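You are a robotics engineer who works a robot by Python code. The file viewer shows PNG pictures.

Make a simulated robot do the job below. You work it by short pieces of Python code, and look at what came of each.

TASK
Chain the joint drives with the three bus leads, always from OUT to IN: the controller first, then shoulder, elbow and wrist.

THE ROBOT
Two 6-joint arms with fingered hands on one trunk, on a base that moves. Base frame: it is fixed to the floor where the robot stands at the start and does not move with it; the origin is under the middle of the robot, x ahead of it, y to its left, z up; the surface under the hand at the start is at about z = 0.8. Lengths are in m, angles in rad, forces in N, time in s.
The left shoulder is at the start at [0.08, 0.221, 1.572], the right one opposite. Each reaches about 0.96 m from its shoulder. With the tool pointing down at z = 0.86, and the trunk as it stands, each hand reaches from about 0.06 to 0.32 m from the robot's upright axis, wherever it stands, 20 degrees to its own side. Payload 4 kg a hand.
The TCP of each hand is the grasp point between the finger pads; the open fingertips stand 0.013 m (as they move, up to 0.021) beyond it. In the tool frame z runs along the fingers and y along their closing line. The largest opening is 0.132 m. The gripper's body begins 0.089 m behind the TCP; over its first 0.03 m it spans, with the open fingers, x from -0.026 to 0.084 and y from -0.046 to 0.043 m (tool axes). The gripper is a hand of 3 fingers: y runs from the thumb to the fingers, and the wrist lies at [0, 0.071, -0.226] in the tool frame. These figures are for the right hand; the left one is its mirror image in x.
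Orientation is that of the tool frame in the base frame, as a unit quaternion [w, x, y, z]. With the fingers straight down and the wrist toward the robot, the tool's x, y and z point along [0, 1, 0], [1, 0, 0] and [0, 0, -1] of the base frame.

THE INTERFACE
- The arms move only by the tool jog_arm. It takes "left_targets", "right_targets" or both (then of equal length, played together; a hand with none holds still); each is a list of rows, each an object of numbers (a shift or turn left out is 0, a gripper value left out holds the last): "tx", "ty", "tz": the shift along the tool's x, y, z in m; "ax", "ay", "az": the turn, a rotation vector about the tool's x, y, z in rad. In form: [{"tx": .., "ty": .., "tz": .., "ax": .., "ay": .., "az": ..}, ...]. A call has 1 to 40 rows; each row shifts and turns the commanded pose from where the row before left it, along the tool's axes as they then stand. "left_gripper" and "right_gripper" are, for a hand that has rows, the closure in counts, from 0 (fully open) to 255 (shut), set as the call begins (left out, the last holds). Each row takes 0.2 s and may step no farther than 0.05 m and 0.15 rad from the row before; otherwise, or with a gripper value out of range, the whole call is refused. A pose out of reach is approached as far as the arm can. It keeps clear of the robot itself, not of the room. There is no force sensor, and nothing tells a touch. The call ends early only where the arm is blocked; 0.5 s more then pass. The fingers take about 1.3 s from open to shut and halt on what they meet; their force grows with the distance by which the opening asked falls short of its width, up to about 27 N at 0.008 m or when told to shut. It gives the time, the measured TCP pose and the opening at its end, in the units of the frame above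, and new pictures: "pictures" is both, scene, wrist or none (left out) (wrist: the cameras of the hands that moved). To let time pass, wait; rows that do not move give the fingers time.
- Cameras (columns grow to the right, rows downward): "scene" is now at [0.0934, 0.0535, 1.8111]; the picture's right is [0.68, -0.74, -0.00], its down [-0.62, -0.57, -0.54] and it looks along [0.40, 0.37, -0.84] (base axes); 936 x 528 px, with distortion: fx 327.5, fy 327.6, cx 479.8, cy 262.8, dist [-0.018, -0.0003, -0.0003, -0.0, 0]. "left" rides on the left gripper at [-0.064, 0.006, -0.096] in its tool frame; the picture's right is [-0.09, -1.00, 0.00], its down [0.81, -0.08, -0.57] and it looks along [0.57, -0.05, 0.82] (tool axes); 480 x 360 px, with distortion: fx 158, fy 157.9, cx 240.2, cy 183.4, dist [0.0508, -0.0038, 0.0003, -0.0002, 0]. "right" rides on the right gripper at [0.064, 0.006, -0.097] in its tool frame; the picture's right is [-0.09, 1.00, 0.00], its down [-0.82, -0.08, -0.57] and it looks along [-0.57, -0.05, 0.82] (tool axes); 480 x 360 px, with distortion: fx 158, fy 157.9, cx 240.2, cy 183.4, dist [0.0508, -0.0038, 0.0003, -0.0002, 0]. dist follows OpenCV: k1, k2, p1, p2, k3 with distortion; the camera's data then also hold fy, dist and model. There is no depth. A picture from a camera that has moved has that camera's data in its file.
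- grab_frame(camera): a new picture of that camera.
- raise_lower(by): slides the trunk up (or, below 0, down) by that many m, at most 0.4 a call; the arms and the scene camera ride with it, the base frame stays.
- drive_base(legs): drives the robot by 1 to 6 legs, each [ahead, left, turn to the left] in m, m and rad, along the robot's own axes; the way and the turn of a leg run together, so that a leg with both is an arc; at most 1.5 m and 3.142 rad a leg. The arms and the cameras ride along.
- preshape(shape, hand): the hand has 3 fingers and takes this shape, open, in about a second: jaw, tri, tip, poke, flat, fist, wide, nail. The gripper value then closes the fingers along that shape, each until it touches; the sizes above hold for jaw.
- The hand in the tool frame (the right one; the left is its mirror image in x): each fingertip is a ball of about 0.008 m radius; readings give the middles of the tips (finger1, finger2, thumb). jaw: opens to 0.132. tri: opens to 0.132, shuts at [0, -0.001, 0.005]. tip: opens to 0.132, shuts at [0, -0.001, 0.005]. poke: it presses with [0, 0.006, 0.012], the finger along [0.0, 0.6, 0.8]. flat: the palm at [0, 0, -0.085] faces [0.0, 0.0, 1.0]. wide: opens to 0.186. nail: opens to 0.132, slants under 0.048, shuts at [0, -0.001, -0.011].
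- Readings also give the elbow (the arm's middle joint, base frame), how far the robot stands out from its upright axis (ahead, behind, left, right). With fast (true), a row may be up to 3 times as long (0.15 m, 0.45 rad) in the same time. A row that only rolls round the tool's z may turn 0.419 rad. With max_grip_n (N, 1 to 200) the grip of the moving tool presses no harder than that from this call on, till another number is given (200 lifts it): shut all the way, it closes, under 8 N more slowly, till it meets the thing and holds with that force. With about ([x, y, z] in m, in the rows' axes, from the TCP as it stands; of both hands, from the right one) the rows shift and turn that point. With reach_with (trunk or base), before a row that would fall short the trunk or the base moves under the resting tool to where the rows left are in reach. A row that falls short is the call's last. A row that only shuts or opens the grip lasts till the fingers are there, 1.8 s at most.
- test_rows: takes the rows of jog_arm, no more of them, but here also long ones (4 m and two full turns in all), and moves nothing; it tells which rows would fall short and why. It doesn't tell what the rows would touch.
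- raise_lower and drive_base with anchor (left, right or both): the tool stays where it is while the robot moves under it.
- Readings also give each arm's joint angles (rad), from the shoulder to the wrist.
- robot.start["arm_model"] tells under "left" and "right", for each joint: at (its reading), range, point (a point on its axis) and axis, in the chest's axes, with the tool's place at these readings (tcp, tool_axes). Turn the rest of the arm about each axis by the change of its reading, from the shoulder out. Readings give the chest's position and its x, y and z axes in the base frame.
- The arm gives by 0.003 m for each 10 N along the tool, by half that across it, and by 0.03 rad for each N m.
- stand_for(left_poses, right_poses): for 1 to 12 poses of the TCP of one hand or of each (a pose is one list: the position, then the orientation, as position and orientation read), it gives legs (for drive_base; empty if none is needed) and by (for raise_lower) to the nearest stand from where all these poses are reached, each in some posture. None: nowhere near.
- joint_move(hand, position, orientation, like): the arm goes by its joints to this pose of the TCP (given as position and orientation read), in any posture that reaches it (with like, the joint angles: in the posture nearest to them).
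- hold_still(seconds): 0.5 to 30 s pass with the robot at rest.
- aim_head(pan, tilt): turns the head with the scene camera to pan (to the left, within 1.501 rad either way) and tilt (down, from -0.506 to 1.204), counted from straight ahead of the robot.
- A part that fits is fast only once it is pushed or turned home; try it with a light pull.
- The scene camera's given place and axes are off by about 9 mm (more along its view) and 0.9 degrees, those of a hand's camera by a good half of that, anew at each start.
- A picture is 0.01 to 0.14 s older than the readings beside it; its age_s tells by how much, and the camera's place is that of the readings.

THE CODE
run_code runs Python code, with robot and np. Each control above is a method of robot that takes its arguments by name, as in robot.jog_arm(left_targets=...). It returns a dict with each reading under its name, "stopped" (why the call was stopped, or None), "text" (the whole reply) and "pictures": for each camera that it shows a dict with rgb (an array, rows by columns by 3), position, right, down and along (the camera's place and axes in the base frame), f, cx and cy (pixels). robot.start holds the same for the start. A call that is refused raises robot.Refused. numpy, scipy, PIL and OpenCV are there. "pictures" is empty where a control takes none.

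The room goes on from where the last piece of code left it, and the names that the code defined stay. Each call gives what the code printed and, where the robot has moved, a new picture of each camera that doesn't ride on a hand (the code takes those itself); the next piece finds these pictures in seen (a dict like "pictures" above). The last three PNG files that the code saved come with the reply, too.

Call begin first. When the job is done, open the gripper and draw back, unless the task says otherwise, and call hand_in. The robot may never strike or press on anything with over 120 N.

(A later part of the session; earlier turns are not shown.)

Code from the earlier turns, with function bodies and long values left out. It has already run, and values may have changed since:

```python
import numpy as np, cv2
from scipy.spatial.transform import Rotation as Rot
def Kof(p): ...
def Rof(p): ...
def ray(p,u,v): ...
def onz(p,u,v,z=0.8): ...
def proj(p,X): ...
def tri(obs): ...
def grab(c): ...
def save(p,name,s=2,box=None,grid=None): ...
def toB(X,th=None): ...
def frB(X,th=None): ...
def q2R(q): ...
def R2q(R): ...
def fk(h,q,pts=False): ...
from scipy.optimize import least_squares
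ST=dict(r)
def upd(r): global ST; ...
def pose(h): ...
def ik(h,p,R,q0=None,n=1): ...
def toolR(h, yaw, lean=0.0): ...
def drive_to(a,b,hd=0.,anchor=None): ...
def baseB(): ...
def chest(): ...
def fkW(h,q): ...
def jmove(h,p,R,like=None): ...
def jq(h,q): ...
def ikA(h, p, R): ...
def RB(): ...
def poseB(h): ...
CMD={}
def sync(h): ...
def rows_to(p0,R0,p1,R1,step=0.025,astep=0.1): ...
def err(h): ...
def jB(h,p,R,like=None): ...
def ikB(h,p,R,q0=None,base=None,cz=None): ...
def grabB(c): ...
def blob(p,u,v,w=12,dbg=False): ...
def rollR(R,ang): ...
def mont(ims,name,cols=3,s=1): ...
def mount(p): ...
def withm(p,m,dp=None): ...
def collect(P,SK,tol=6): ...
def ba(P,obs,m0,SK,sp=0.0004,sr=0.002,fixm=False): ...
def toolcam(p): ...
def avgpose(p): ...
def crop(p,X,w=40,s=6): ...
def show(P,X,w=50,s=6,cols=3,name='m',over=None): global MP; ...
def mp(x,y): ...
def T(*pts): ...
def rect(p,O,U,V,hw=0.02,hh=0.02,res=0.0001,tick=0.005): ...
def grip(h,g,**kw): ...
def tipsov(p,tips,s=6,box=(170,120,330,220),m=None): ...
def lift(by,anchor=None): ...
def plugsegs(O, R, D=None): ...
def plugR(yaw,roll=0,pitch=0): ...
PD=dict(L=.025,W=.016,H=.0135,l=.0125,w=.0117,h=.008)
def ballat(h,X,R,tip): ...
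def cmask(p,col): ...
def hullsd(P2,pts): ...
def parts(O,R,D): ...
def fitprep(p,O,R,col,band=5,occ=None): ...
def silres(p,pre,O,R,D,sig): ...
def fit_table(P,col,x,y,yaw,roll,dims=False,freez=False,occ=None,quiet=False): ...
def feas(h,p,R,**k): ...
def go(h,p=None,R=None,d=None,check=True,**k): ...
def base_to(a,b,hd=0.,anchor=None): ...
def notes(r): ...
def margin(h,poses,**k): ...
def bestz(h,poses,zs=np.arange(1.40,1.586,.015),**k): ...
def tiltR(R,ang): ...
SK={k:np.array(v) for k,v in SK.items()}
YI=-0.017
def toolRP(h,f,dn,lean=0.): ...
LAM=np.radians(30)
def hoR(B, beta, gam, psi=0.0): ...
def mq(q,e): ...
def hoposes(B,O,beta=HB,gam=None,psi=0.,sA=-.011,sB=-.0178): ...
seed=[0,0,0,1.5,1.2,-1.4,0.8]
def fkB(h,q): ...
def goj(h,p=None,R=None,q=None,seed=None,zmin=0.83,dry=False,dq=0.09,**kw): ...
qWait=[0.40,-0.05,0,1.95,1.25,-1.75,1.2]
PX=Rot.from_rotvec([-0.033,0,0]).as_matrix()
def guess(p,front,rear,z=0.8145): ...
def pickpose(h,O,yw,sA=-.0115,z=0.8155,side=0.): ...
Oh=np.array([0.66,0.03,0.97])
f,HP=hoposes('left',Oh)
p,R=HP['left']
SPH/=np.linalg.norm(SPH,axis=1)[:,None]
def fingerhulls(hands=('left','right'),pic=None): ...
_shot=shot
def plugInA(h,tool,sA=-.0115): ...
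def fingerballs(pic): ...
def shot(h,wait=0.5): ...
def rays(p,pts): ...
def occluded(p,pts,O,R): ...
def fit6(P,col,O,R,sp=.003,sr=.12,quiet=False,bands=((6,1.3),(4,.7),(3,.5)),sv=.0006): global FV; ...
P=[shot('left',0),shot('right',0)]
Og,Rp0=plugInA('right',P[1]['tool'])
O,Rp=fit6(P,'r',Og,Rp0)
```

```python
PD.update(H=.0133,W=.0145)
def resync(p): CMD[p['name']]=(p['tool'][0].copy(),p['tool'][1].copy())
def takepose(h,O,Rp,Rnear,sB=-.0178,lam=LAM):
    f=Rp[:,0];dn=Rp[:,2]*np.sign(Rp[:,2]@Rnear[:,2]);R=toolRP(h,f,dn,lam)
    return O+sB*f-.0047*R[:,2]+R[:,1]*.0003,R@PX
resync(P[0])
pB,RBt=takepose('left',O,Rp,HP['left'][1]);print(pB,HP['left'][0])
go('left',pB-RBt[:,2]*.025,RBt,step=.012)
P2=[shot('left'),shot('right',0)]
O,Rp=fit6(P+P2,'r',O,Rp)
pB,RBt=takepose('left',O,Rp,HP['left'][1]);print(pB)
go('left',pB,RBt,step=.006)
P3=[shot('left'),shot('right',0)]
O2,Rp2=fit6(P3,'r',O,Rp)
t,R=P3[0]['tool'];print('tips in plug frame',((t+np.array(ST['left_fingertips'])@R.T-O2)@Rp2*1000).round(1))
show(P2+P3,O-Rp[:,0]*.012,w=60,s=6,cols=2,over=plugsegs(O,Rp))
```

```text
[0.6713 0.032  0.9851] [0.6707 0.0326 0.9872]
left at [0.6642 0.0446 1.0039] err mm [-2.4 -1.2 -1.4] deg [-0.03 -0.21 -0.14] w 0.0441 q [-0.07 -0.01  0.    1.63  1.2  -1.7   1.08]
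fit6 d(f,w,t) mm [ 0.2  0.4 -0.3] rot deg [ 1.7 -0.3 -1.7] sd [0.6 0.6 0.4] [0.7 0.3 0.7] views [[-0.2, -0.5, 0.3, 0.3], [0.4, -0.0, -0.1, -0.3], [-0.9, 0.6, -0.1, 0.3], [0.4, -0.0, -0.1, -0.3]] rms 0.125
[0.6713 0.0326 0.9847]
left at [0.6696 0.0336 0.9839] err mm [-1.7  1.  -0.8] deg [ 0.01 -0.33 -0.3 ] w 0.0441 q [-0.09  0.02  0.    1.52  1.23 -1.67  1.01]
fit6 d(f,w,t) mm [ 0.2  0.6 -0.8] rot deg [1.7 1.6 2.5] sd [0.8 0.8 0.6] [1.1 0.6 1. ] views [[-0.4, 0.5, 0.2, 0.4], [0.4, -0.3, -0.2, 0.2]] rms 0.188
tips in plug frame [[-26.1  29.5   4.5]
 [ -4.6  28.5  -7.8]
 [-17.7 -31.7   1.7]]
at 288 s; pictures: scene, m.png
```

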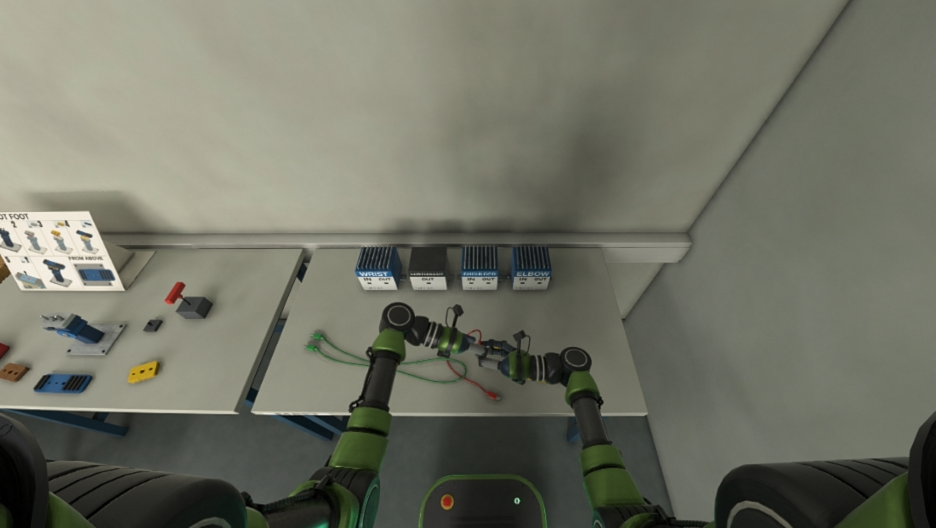

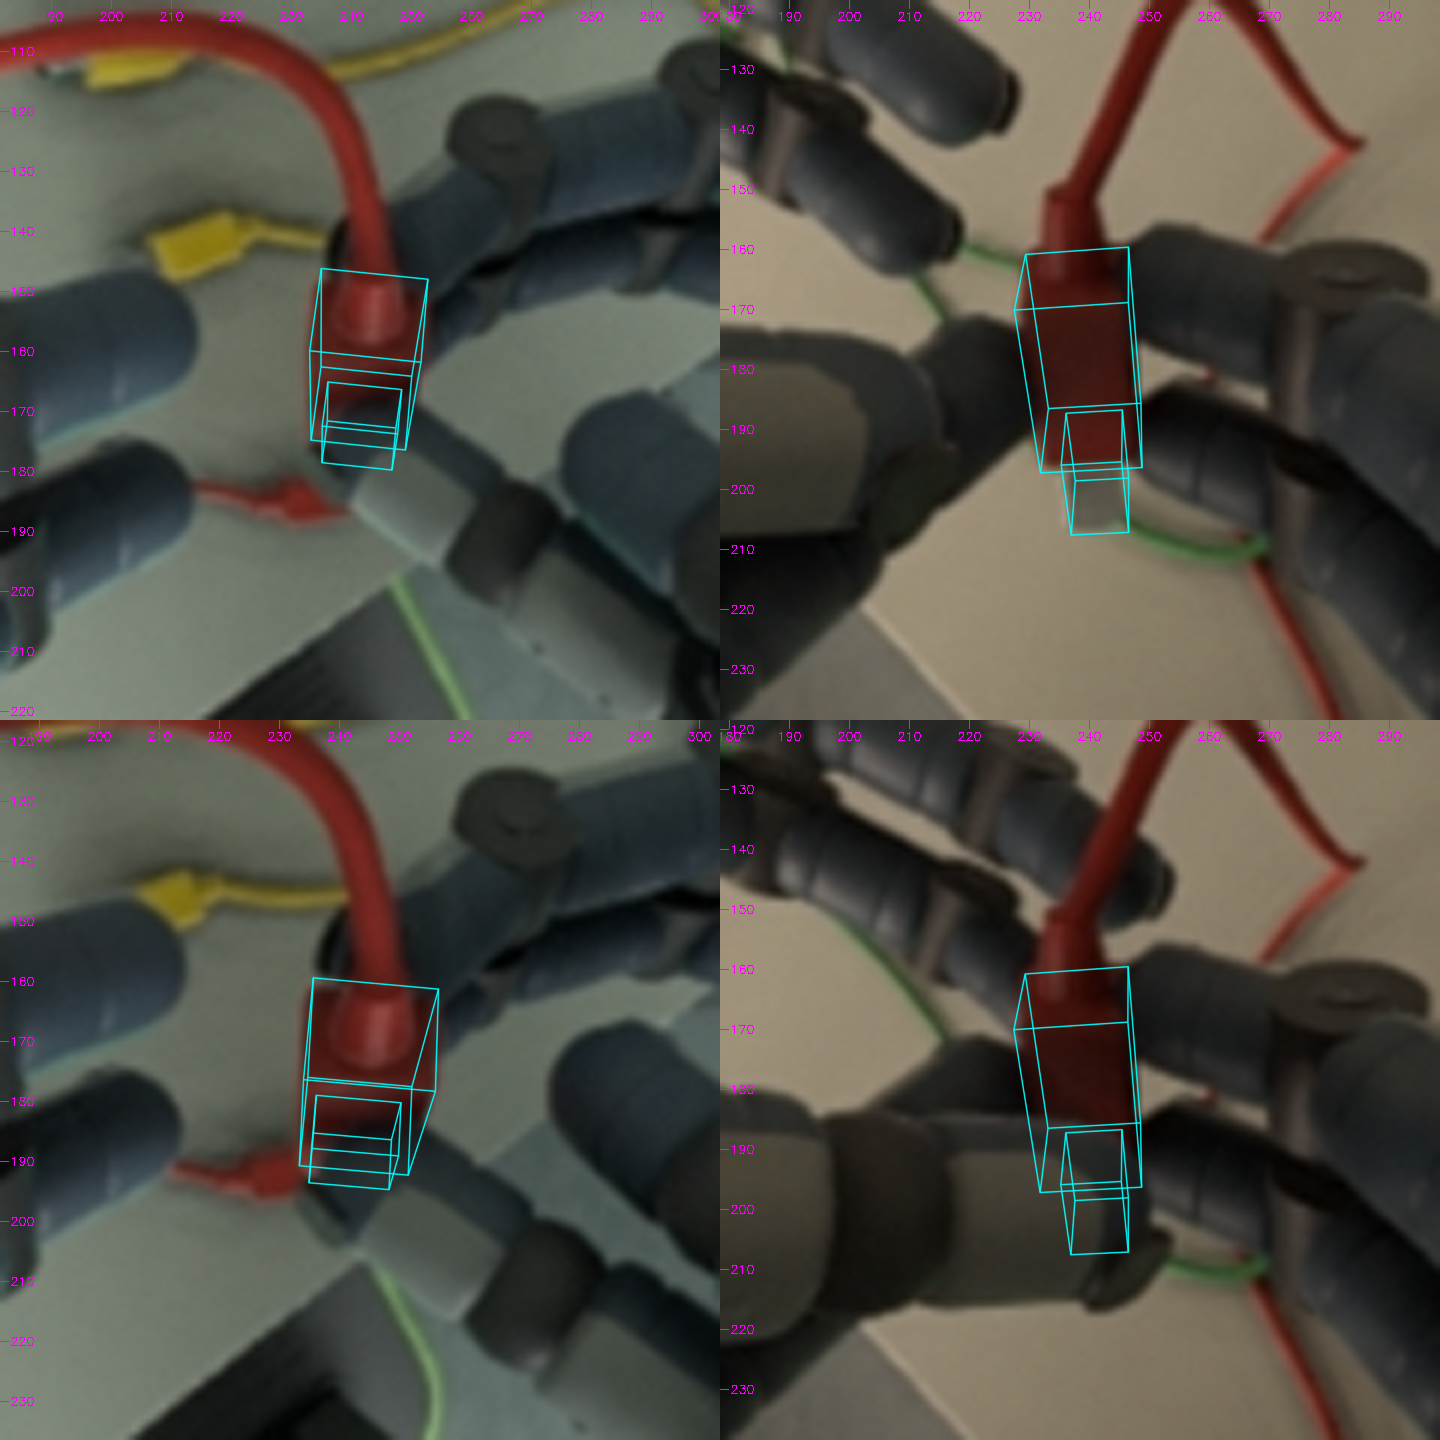

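```python
t,R=P3[0]['tool'];print('tips in plug frame',((t+np.array(ST['left_fingertips'])@R.T-O)@Rp*1000).round(1), (t-pB)*1000)
go('left',d=(pB-t)*0.8)
grip('left',215);grip('left',255,max_grip_n=200)
P4=[shot('left'),shot('right',0)];print(ST['right_fingertips'],err('left'),err('right'))
grip('right',190)
P4+=[shot('left'),shot('right',0)];print(ST['left_fingertips'],ST['left_grip_width'])
show(P4,O-Rp[:,0]*.012,w=60,s=6,cols=2,over=plugsegs(O,Rp))
```

```text
tips in plug frame [[-27.   29.5   4.8]
 [ -5.8  29.8  -8. ]
 [-16.1 -31.2   0.1]] [-1.9012 -0.0244 -0.9377]
left at [0.671  0.0326 0.985 ] err mm [-1.8 -0.1 -0.5] deg [ 0.03 -0.04 -0.26] w 0.0441 q [-0.08  0.02  0.    1.51  1.23 -1.68  1.02]
left grip 215 w 0.0219 [[-0.0119, 0.0187, 0.0055], [0.0119, 0.0187, 0.0048], [0.0003, -0.0205, 0.0046]]
left grip 255 w 0.0124 [[-0.0126, 0.0128, 0.0049], [0.012, 0.013, 0.0055], [0.0001, -0.014, 0.0027]]
[[0.0116, 0.013, 0.0048], [-0.0112, 0.0129, 0.0043], [-0.0001, -0.0123, 0.004]] (array([-2.0436,  0.4334, -0.5687]), array([ 0.0727,  0.0566, -0.2911])) (array([-1.4069,  0.021 , -0.7222]), array([-0.0797,  0.328 ,  0.0952]))
right grip 190 w 0.0341 [[0.012, 0.024, 0.0053], [-0.0118, 0.024, 0.0041], [0.0004, -0.0259, 0.004]]
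[[-0.0117, 0.0115, 0.0052], [0.0118, 0.0105, 0.0042], [-0.0002, -0.0122, 0.0024]] 0.0126
at 295 s; pictures: scene, m.png
```

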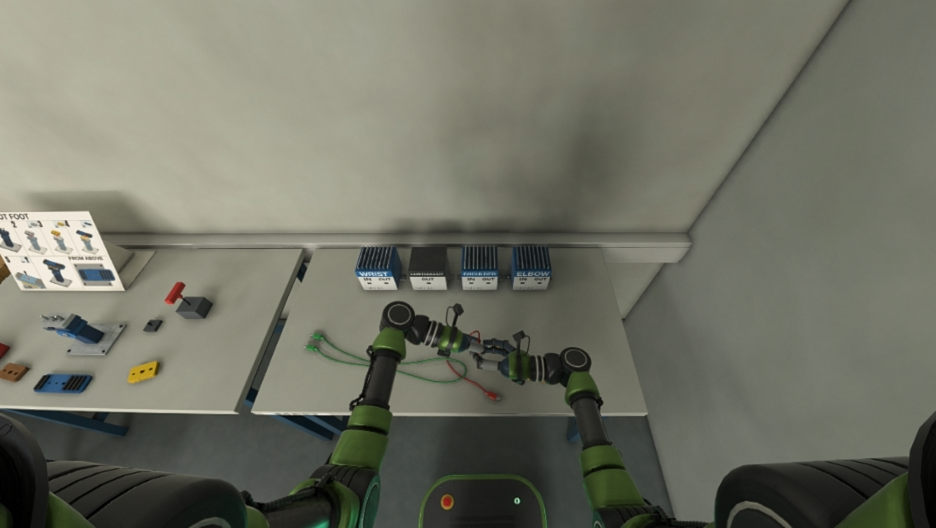

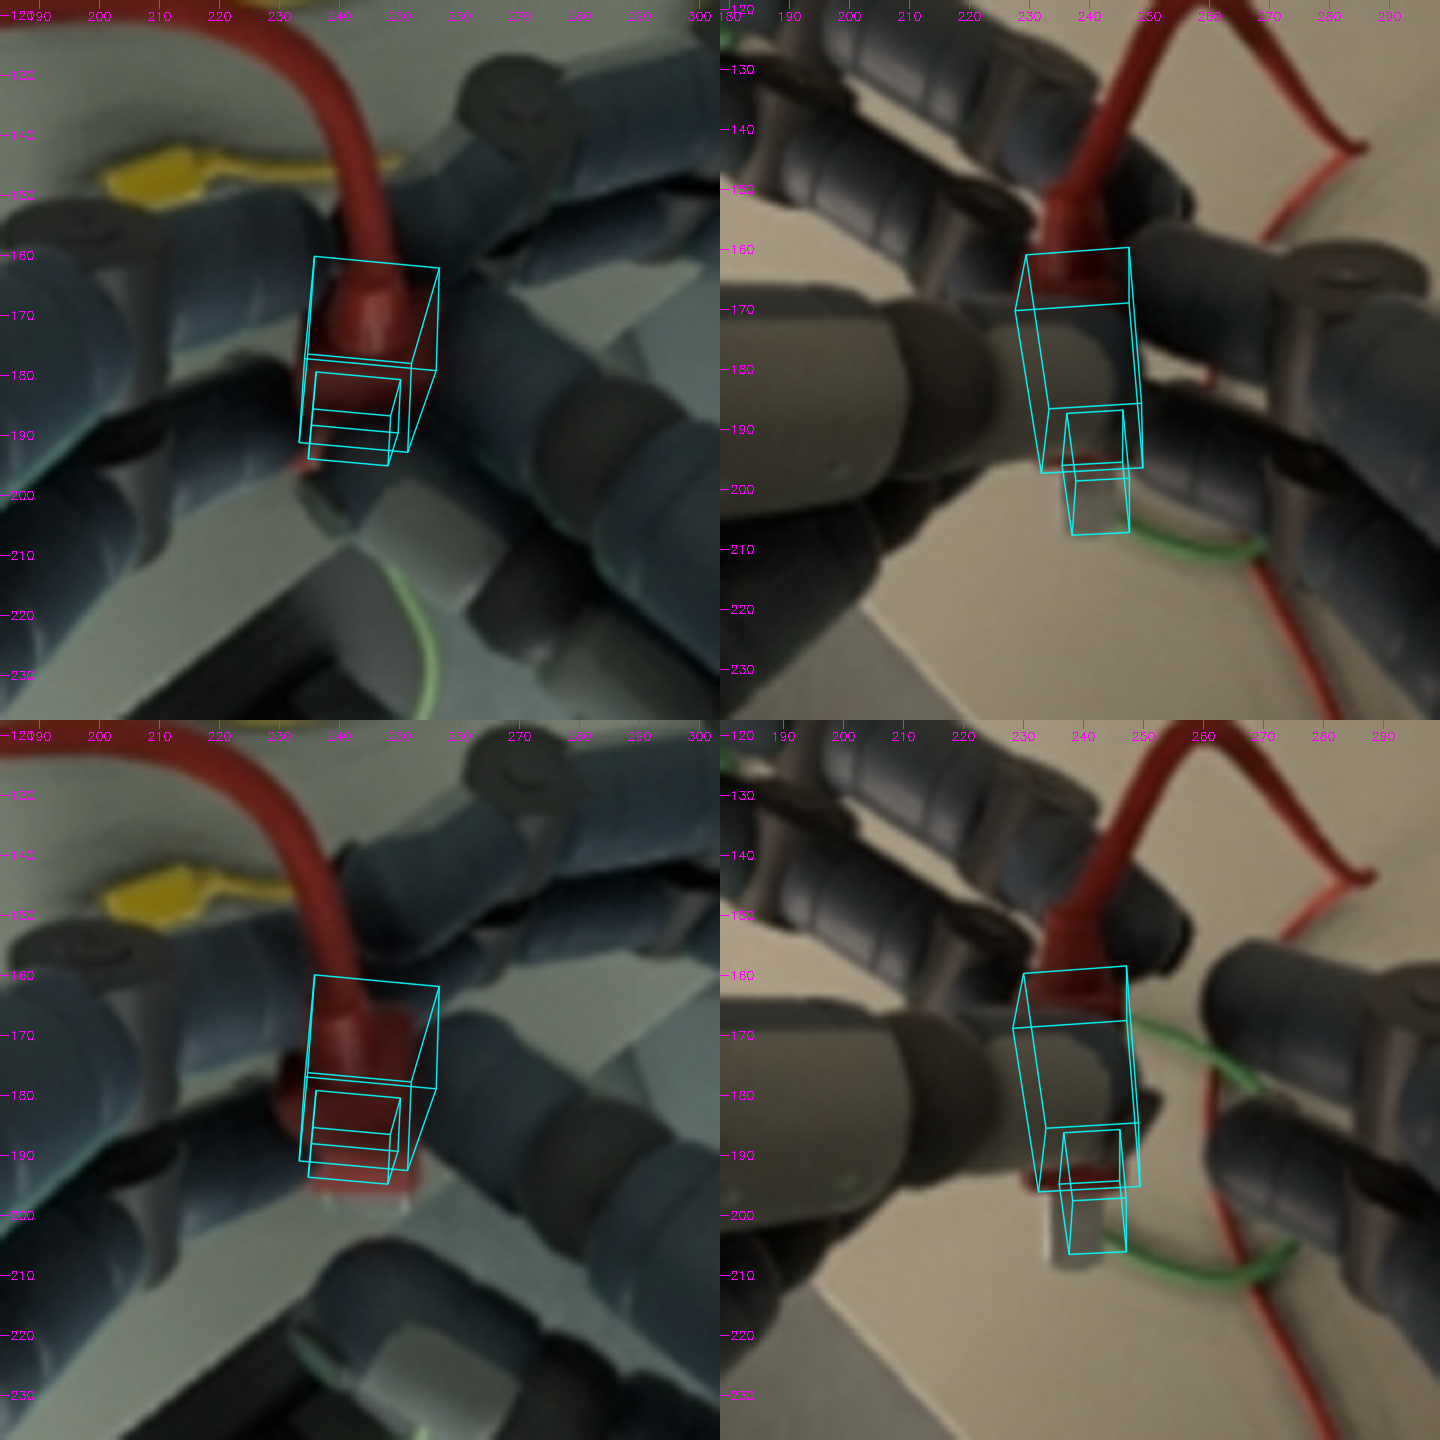

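```python
pA,RA=CMD['right']
go('right',pA-RA[:,2]*.03+Rp[:,0]*.005,RA,step=.008)
P5=[shot('left'),shot('right',0)];print(ST['left_fingertips'],ST['left_grip_width'])
upd(robot.hold_still(seconds=4))
P5+=[shot('left'),shot('right',0)];print(ST['left_fingertips'],ST['left_grip_width'])
O1,Rp1=fit6(P5[:2],'r',O,Rp,sr=.25);O1,Rp1=fit6(P5[:2],'r',O1,Rp1)
O2,Rp2=fit6(P5[2:],'r',O1,Rp1)
t,R=P5[2]['tool'];print('tips in plug frame',((t+np.array(ST['left_fingertips'])@R.T-O2)@Rp2*1000).round(1))
show(P5,O-Rp[:,0]*.012,w=45,s=8,cols=2,over=plugsegs(O2,Rp2))
```

```text
right at [0.6438 0.0033 0.9911] err mm [-1.3  0.5  0.8] deg [0.02 0.23 0.08] w 0.0341 q [ 0.07 -0.18  0.    1.48  1.54 -1.61  0.43]
[[-0.0117, 0.0115, 0.0052], [0.0118, 0.0105, 0.0042], [-0.0002, -0.0122, 0.0024]] 0.0126
[[-0.0117, 0.0115, 0.0052], [0.0118, 0.0105, 0.0042], [-0.0002, -0.0122, 0.0024]] 0.0126
fit6 d(f,w,t) mm [ 1.7  1.5 -1.8] rot deg [  0.9   4.2 -10.6] sd [0.8 0.7 0.7] [0.9 0.5 0.6] views [[-1.0, 0.2, 0.0, -0.0], [0.7, -0.1, -0.1, -0.5]] rms 0.193
fit6 d(f,w,t) mm [ 0.2  0.1 -0.1] rot deg [ 0.3 -0.2 -0.4] sd [0.9 0.7 0.6] [0.9 0.5 0.7] views [[-0.9, 0.1, 0.1, 0.0], [0.8, -0.1, -0.1, -0.6]] rms 0.191
fit6 d(f,w,t) mm [-0.  -0.1 -0.1] rot deg [0.  0.1 0. ] sd [0.9 0.7 0.7] [0.9 0.5 0.7] views [[-0.9, 0.1, 0.0, 0.0], [0.9, -0.1, -0.0, -0.6]] rms 0.194
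tips in plug frame [[-30.4   7.3   6.3]
 [ -9.9  10.   -5. ]
 [-16.6 -14.4  -0.1]]
at 301 s; pictures: scene, m.png
```

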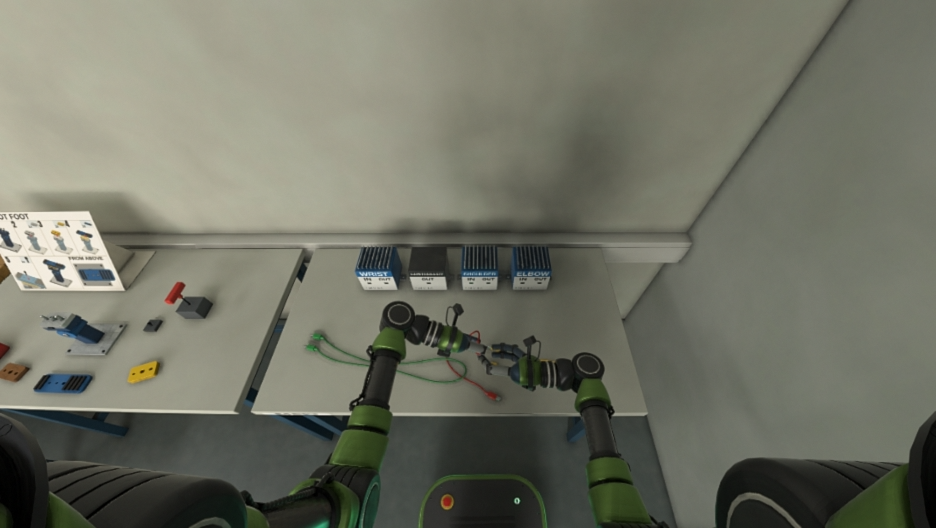

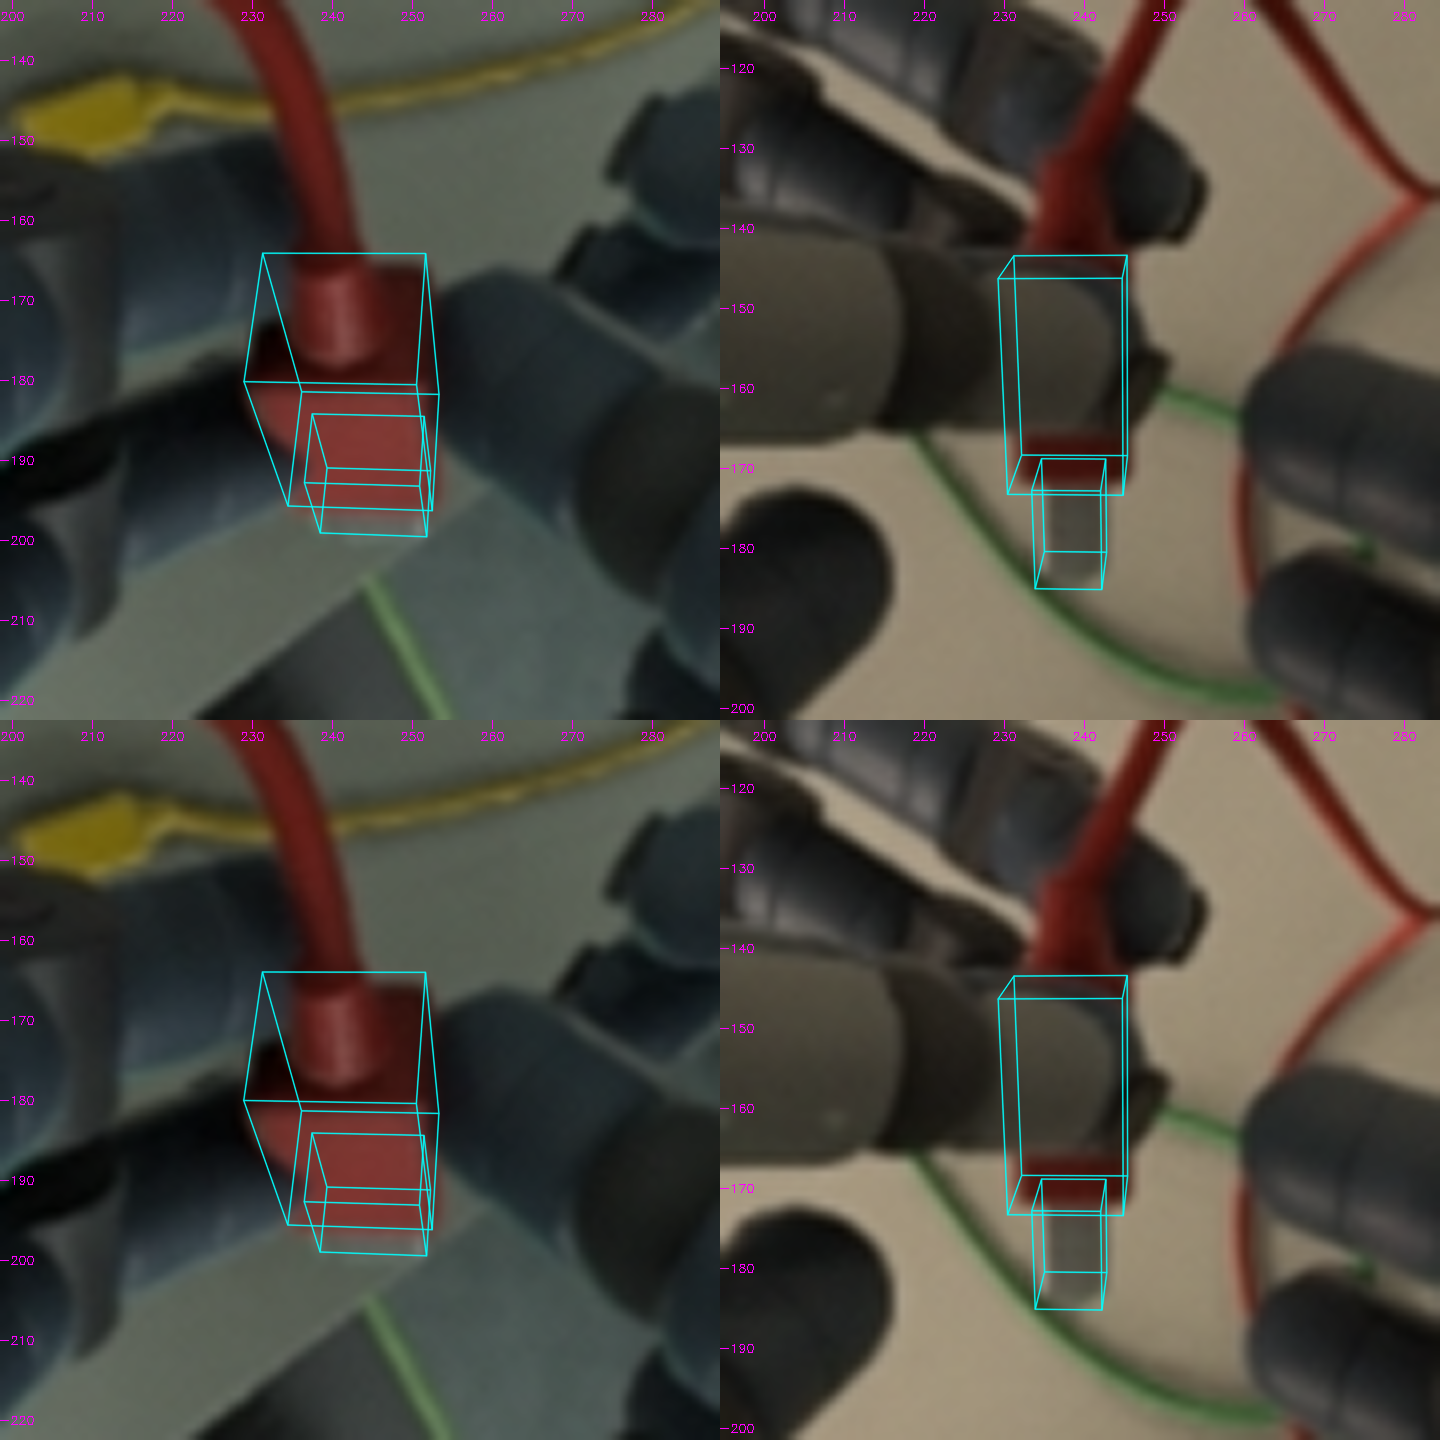

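```python
def toTool(p,h):
    t,R=p['tool'] if p['name']==h else p['other'];q=dict(p)
    q['position']=R.T@(p['position']-t)
    for k in('right','down','along'): q[k]=R.T@p[k]
    q['balls']=np.c_[(p['balls'][:,:3]-t)@R,p['balls'][:,3]];return q
def shot2(h,B):
    b=shot(B);p=shot(h,0);p['other']=b['tool'];p['balls']=fingerballs(p);return b,p
V=[P5[2],P5[3]];V[1]['other']=V[0]['tool']
go('right',pA-RA[:,2]*.035+Rp[:,0]*.06,RA);V.append(shot2('right','left')[1])
Rx=Rot.from_rotvec(Rp[:,0]*0).as_matrix()
f_=Rp[:,0];RA2=toolRP('right',f_,RA[:,2]-f_*(RA[:,2]@f_),-0.45);u_,_,vt=np.linalg.svd(RA2);RA2=u_@vt
try:
    go('right',O+f_*.05-RA[:,2]*.05,RA2);V.append(shot2('right','left')[1])
except RuntimeError as e: print(e)
t,R=V[0]['tool'];Ot,Rt=R.T@(O2-t),R.T@Rp2
VT=[toTool(p,'left') for p in V]
for W in(.0145,.016):
    PD['W']=W;Ot1,Rt1=fit6(VT,'r',Ot,Rt);print(Ot1)
show(VT,Ot1-Rt1[:,0]*.008,w=35,s=10,cols=2,over=plugsegs(Ot1,Rt1))
```

```text
right at [0.6068 0.0002 0.951 ] err mm [-0.   2.1  0.3] deg [0.06 0.09 0.07] w 0.0341 q [ 0.09 -0.23  0.    1.4   1.52 -1.63  0.29]
right at [ 0.6018 -0.0084  0.9507] err mm [-0.4  0.3 -0.5] deg [-0.25 -0.07  0.08] w 0.0341 q [ 0.08 -0.21  0.    1.08  1.83 -1.65 -0.27]
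fit6 d(f,w,t) mm [-0.7 -0.3  0.1] rot deg [0.8 0.3 0.1] sd [0.6 0.6 0.5] [0.8 0.3 0.6] views [[1.3, -0.2, -0.2, -0.1], [-0.4, 0.1, 0.4, -0.6], [0.4, 0.2, 0.6, -0.8], [-2.2, -0.0, -1.2, -0.7]] rms 0.180
[ 0.0161 -0.0017  0.0112]
fit6 d(f,w,t) mm [-0.9 -0.2  0.1] rot deg [-1.4  0.8  3. ] sd [0.7 0.7 0.6] [0.6 0.3 0.6] views [[1.6, -0.3, -0.2, -0.4], [-0.6, 0.1, 0.3, -0.5], [0.6, 0.2, 0.7, -0.6], [-2.0, -0.0, -1.0, -0.7]] rms 0.180
[ 0.016  -0.0008  0.0111]
at 305 s; pictures: scene, m.png
```

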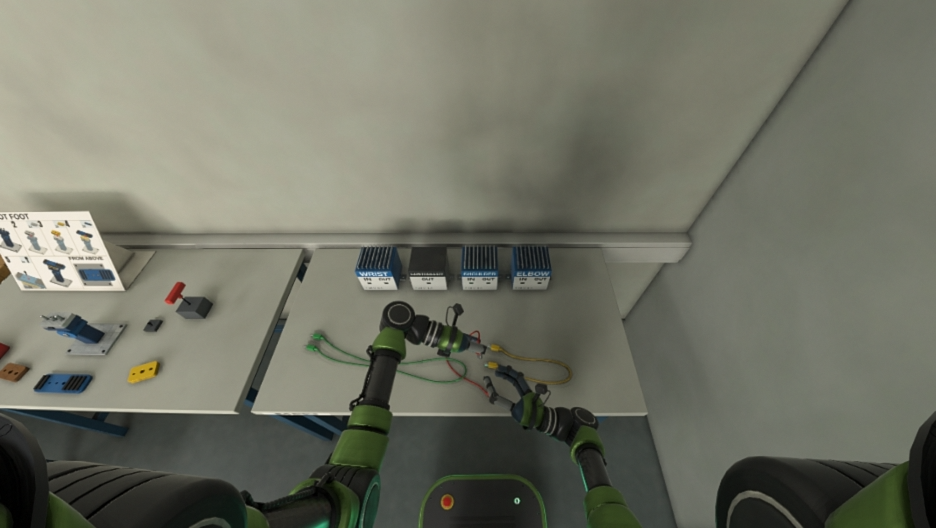

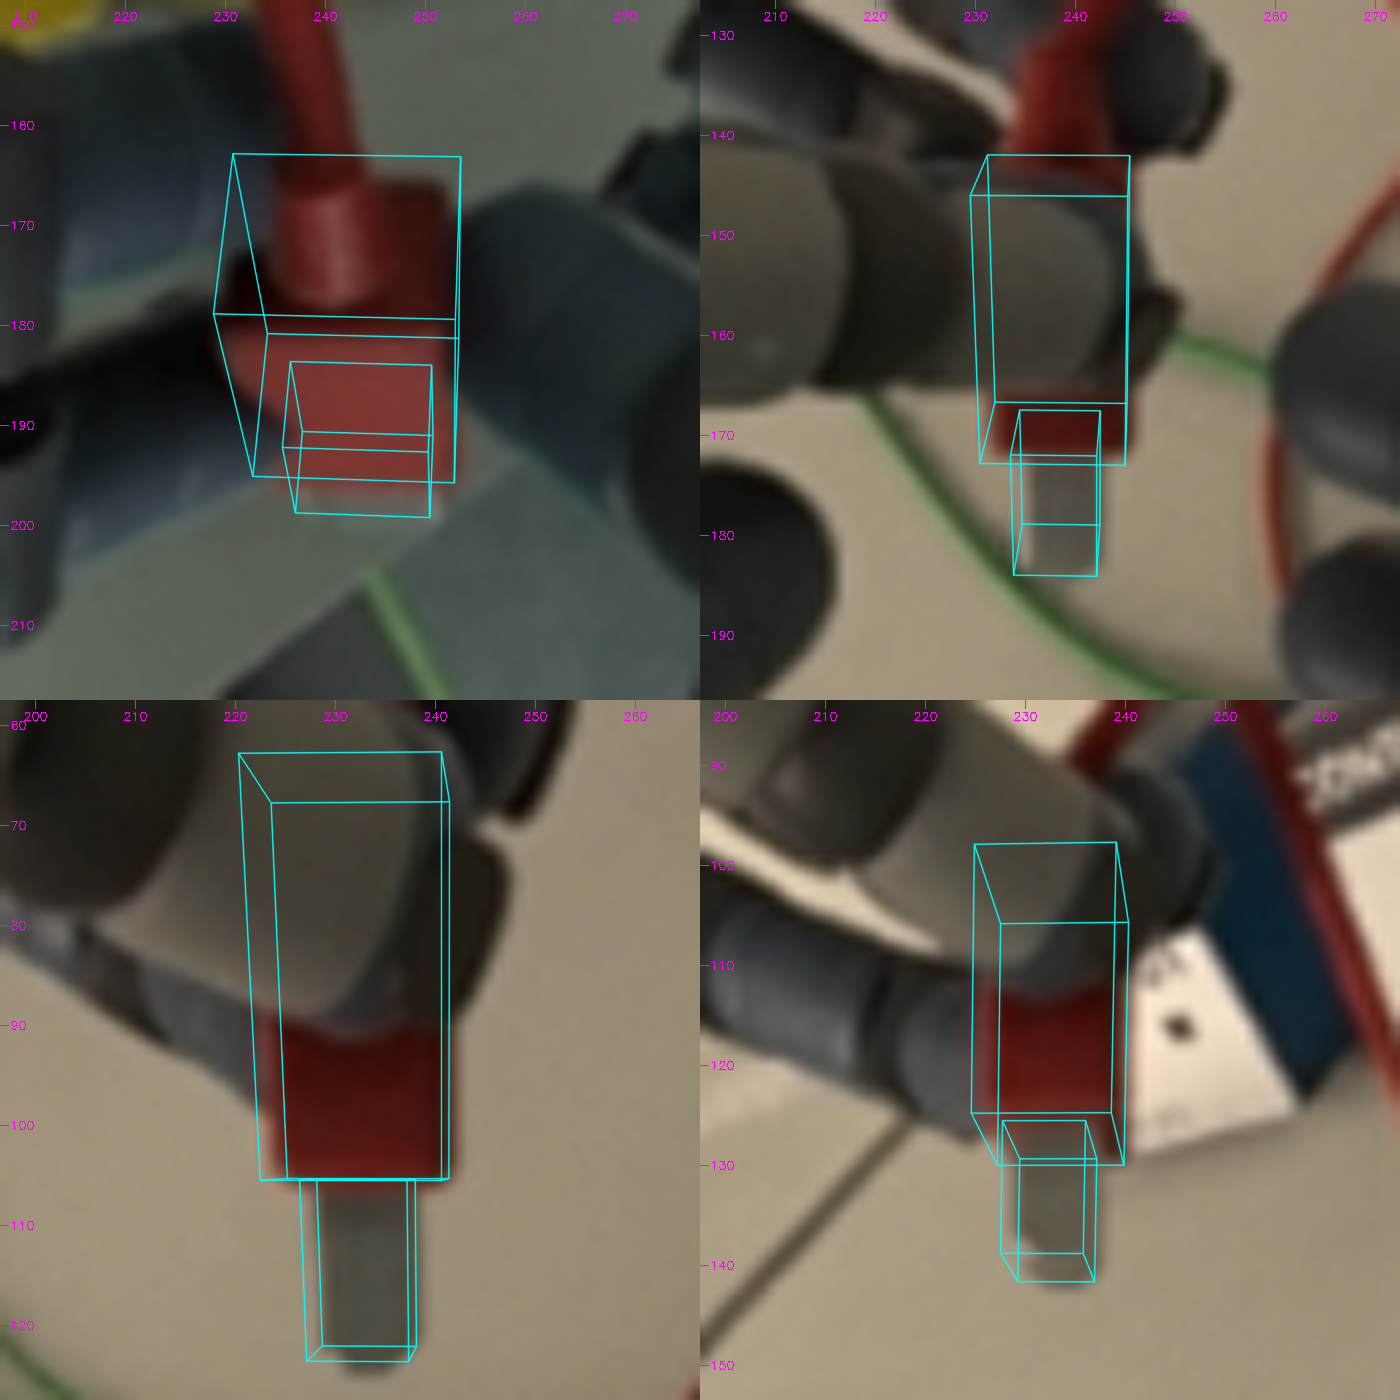

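```python
import inspect
def fit6(P,col,O,R,sp=.003,sr=.12,quiet=False,bands=((6,1.3),(4,.7),(3,.5)),sv=.0006,dims=False):
    n=len(P);O0,R0=O.copy(),R.copy();x=np.zeros(9+4*n);sc=np.array([.001]*3+[.03]*3+[.001]*3+[.001,.001,.001,.3]*n)
    svs=np.broadcast_to(sv,n)
    pr=np.r_[np.broadcast_to(sp,3),np.broadcast_to(sr,3),[.001 if dims else 1e-5]*3,np.ravel([[s,s,s,.25] for s in svs])]
    def un(x):
        d=x*sc;Rn=R0@Rot.from_rotvec(d[3:6]).as_matrix();c=O0-R0[:,0]*.015+R0@d[:3];return c+Rn[:,0]*.015,Rn,d[9:].reshape(n,4),dict(PD,L=PD['L']+d[6],W=PD['W']+d[7],H=PD['H']+d[8])
    for band,sig in bands:
        O,R,V,D=un(x);pre=[fitprep(p,O+v[:3],R,col,band) for p,v in zip(P,V)];oc=[occluded(p,q[0],O+v[:3],R) for p,q,v in zip(P,pre,V)]
        def f(x):
            O,R,V,D=un(x);r=[]
            for p,(pts,mk),m,v in zip(P,pre,oc,V):
                b,bo=[proj(p,X) for X in parts(O+v[:3],R,D)];sdv=np.maximum(hullsd(b,pts),hullsd(bo,pts))+v[3]
                e=1/(1+np.exp(-np.clip(sdv/sig,-30,30)))-mk;e[m]=np.minimum(e[m],0);r.append(np.sign(e)*np.sqrt(2*.35**2*(np.sqrt(1+(e/.35)**2)-1)))
            return np.concatenate(r+[x*sc/pr*.4])
        s=least_squares(f,x,max_nfev=30);x=s.x
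    O,R,V,D=un(x);sdv=np.sqrt(np.diag(np.linalg.inv(s.jac.T@s.jac)))*.4*sc
    if not quiet: print('fit6 d(f,w,t) mm',((x*sc)[:3]*1000).round(1),'rot deg',np.degrees((x*sc)[3:6]).round(1),'sd',(sdv[:3]*1000).round(1),np.degrees(sdv[3:6]).round(1),'views',(V*[1000,1000,1000,1]).round(1).tolist(),'rms %.3f'%np.sqrt(np.mean(s.fun**2)),[round(D[k]*1000,1) for k in 'LWH'] if dims else '')
    global FV;FV=V
    return O,R
PD.update(W=.015,H=.0133)
Ot2,Rt2=fit6(VT,'r',Ot1,Rt1,sv=[.0001,.0012,.0012,.0012],dims=True)
Ot2,Rt2=fit6(VT,'r',Ot1,Rt1,sv=[.0001,.0012,.0012,.0012]);print(Ot2,Rt2)
VS=[dict(p,position=p['position']-v[:3]) for p,v in zip(VT,FV)]
mk=dict(VS[0],rgb=np.repeat((cmask(VS[0],'r')*255).astype(np.uint8)[...,None],3,2))
br=dict(VS[0],rgb=np.clip(VS[0]['rgb']*2.0,0,255).astype(np.uint8))
show([br,mk]+VS[1:],Ot2-Rt2[:,0]*.008,w=30,s=10,cols=3,over=plugsegs(Ot2,Rt2))
```

```text
fit6 d(f,w,t) mm [ 0.  -0.3 -1.5] rot deg [ 2.4 -0.1 -2.2] sd [0.6 0.1 0.4] [1.1 0.3 0.7] views [[0.0, 0.0, -0.0, 0.3], [-1.3, 0.1, 1.7, -0.1], [-0.6, -0.3, 1.8, 0.0], [-2.8, -0.1, 0.2, -0.1]] rms 0.148 [np.float64(23.9), np.float64(14.0), np.float64(11.9)]
fit6 d(f,w,t) mm [ 0.6 -0.2 -1.2] rot deg [ 0.1 -0.3 -1.5] sd [0.6 0.1 0.4] [0.7 0.3 0.6] views [[0.0, -0.0, -0.0, -0.2], [-1.2, 0.7, 1.3, -0.4], [-0.4, 1.1, 1.5, -0.4], [-3.2, 0.4, -0.4, -0.5]] rms 0.153 
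[ 0.017  -0.0015  0.0103] [[ 0.8894  0.1477 -0.4326]
 [-0.1786  0.9834 -0.0313]
 [ 0.4208  0.1051  0.9011]]
at 305 s; pictures: m.png
```

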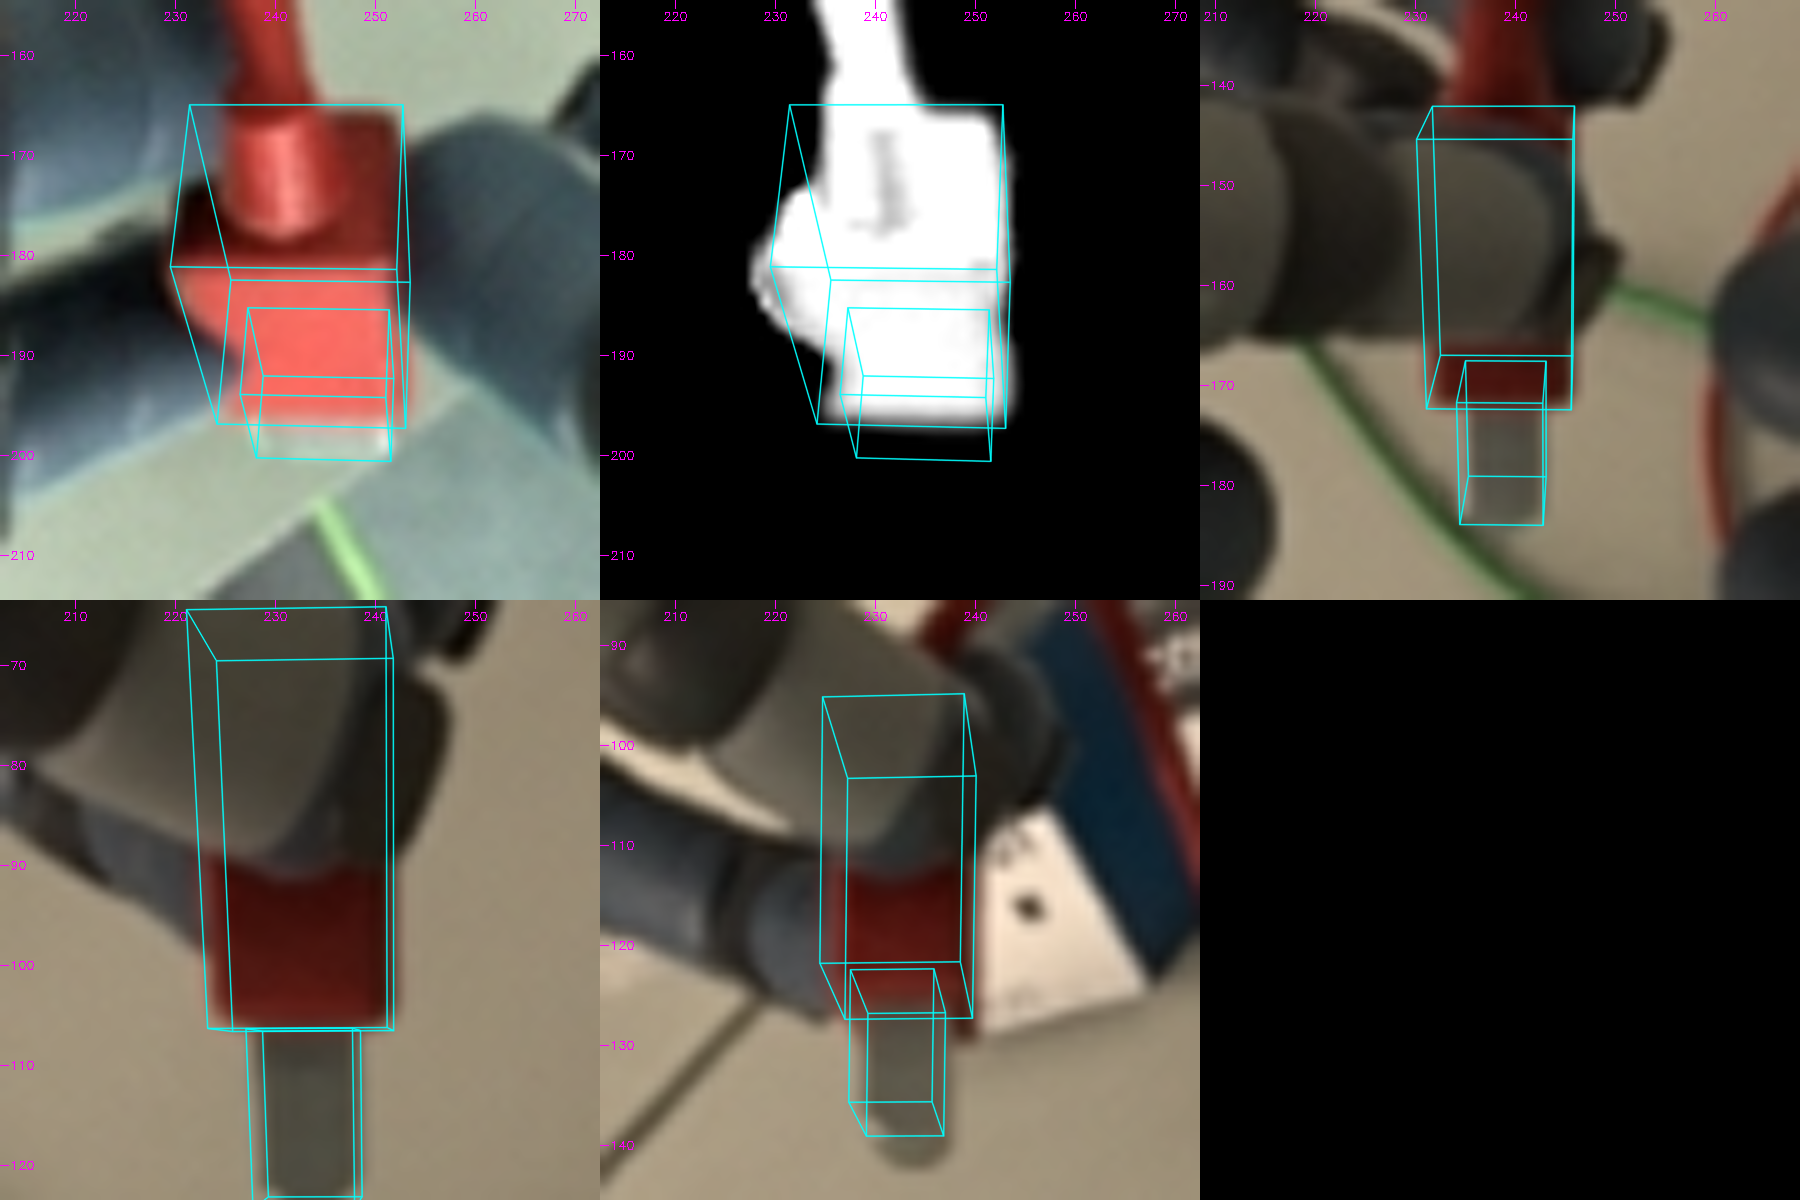

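```python
PD.update(W=.0145,H=.0127,L=.0243)
def inspose(Ot,Rt,X,pitch=0.,yaw=0.,roll=0.):
    # tool pose that puts the body's front-face centre at X, plug along the socket axis, palm up
    f=np.array([np.cos(YI),np.sin(YI),0]);t=np.array([0,0,-1.])*np.sign(Rt[2,2]);Rw=np.array([f,np.cross(t,f),t]).T
    Rw=Rot.from_euler('ZYX',[yaw,-pitch,roll]).as_matrix()@Rw
    R=Rw@Rt.T;return np.array(X)-R@Ot,R
FI=np.array([np.cos(YI),np.sin(YI),0]);BI=np.array([-np.sin(YI),np.cos(YI),0])
go('right',d=[0,-.05,.03])
goj('right',q=qWait)
pI,RI=inspose(Ot2,Rt2,[0.76,0.12,0.92])
goj('left',pI,RI,seed=[0,.2,0,1.2,-.8,-1.3,-1],dry=True)
pS,RS=inspose(Ot2,Rt2,SK['cOUT'])
for b in((0.3,0.03,0),(0.33,0.06,0)): print(bestz('left',[(pS,RS),(pS-FI*.1+[0,0,.05],RS)],zs=np.arange(1.42,1.586,.04),base=b,seed=[0,.2,0,1.2,-.8,-1.3,-1]))
```

```text
right at [ 0.6021 -0.0564  0.9816] err mm [-0.1  2.4  0.4] deg [-0.28 -0.    0.06] w 0.0341 q [ 0.32 -0.25  0.    1.24  1.71 -1.81 -0.12]
right at [ 0.7148 -0.1802  1.1134] err [ 0.5 -0.9  0.4] [-0.05  0.07 -0.  ] w 0.0341 q [ 0.4  -0.06  0.    1.96  1.25 -1.75  1.2 ]
path [[0.673, 0.033, 0.985], [0.693, 0.046, 0.954], [0.711, 0.059, 0.934], [0.725, 0.069, 0.923], [0.734, 0.076, 0.918], [0.739, 0.083, 0.914], [0.739, 0.093, 0.913], [0.739, 0.109, 0.916]] q [-0.45  0.04  0.    1.47 -0.77 -1.37 -1.04]
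(np.float64(1.42), np.float64(0.434960365820324))
(np.float64(1.42), np.float64(0.46955587082081246))
at 310 s; pictures: scene
```

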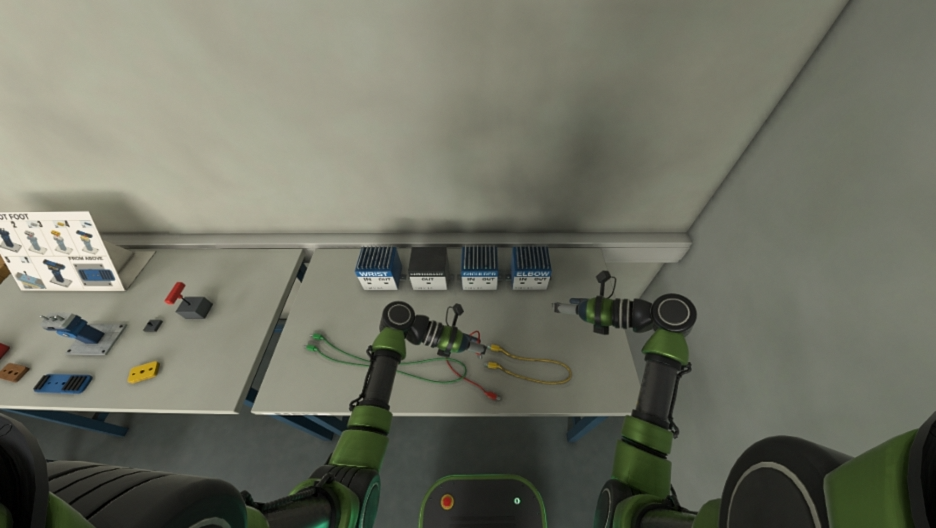

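```python
goj('left',pI,RI,seed=[0,.2,0,1.2,-.8,-1.3,-1],dq=0.06)
r=base_to(0.31,0.05,0,anchor='left');print(notes(r))
lift(1.46-ST['chest position'][2],'left')
p,R=inspose(Ot2,Rt2,SK['cOUT']-FI*.07)
go('left',p+[0,0,.02],R,step=.015)
Q=[shot('left')];resync(Q[0])
go('left',p,R);Q.append(shot('left'))
mont(Q,'m',cols=2,s=2)
```

```text
left at [0.7386 0.1221 0.9224] err [-1.8 -0.4  0.4] [-0.01 -0.08 -0.24] w 0.0125 q [-0.46  0.03  0.    1.49 -0.78 -1.37 -1.03]
base [ 0.3088  0.0551 -0.0003]
[]
chest z 1.4608 left [0.7388 0.1218 0.9229] right [ 0.8252 -0.1605  1.0144]
left at [0.8795 0.2089 0.8657] err mm [ 1.2 -0.8 -0.8] deg [-0.01 -0.08 -0.24] w 0.0123 q [-0.27  0.03  0.    1.61 -0.72 -1.33 -1.26]
left at [0.8784 0.2101 0.8479] err mm [-0.   0.4  1.4] deg [ 0.   -0.07  0.23] w 0.0123 q [-0.27  0.03  0.    1.56 -0.74 -1.3  -1.22]
at 328 s; pictures: scene, m.png
```

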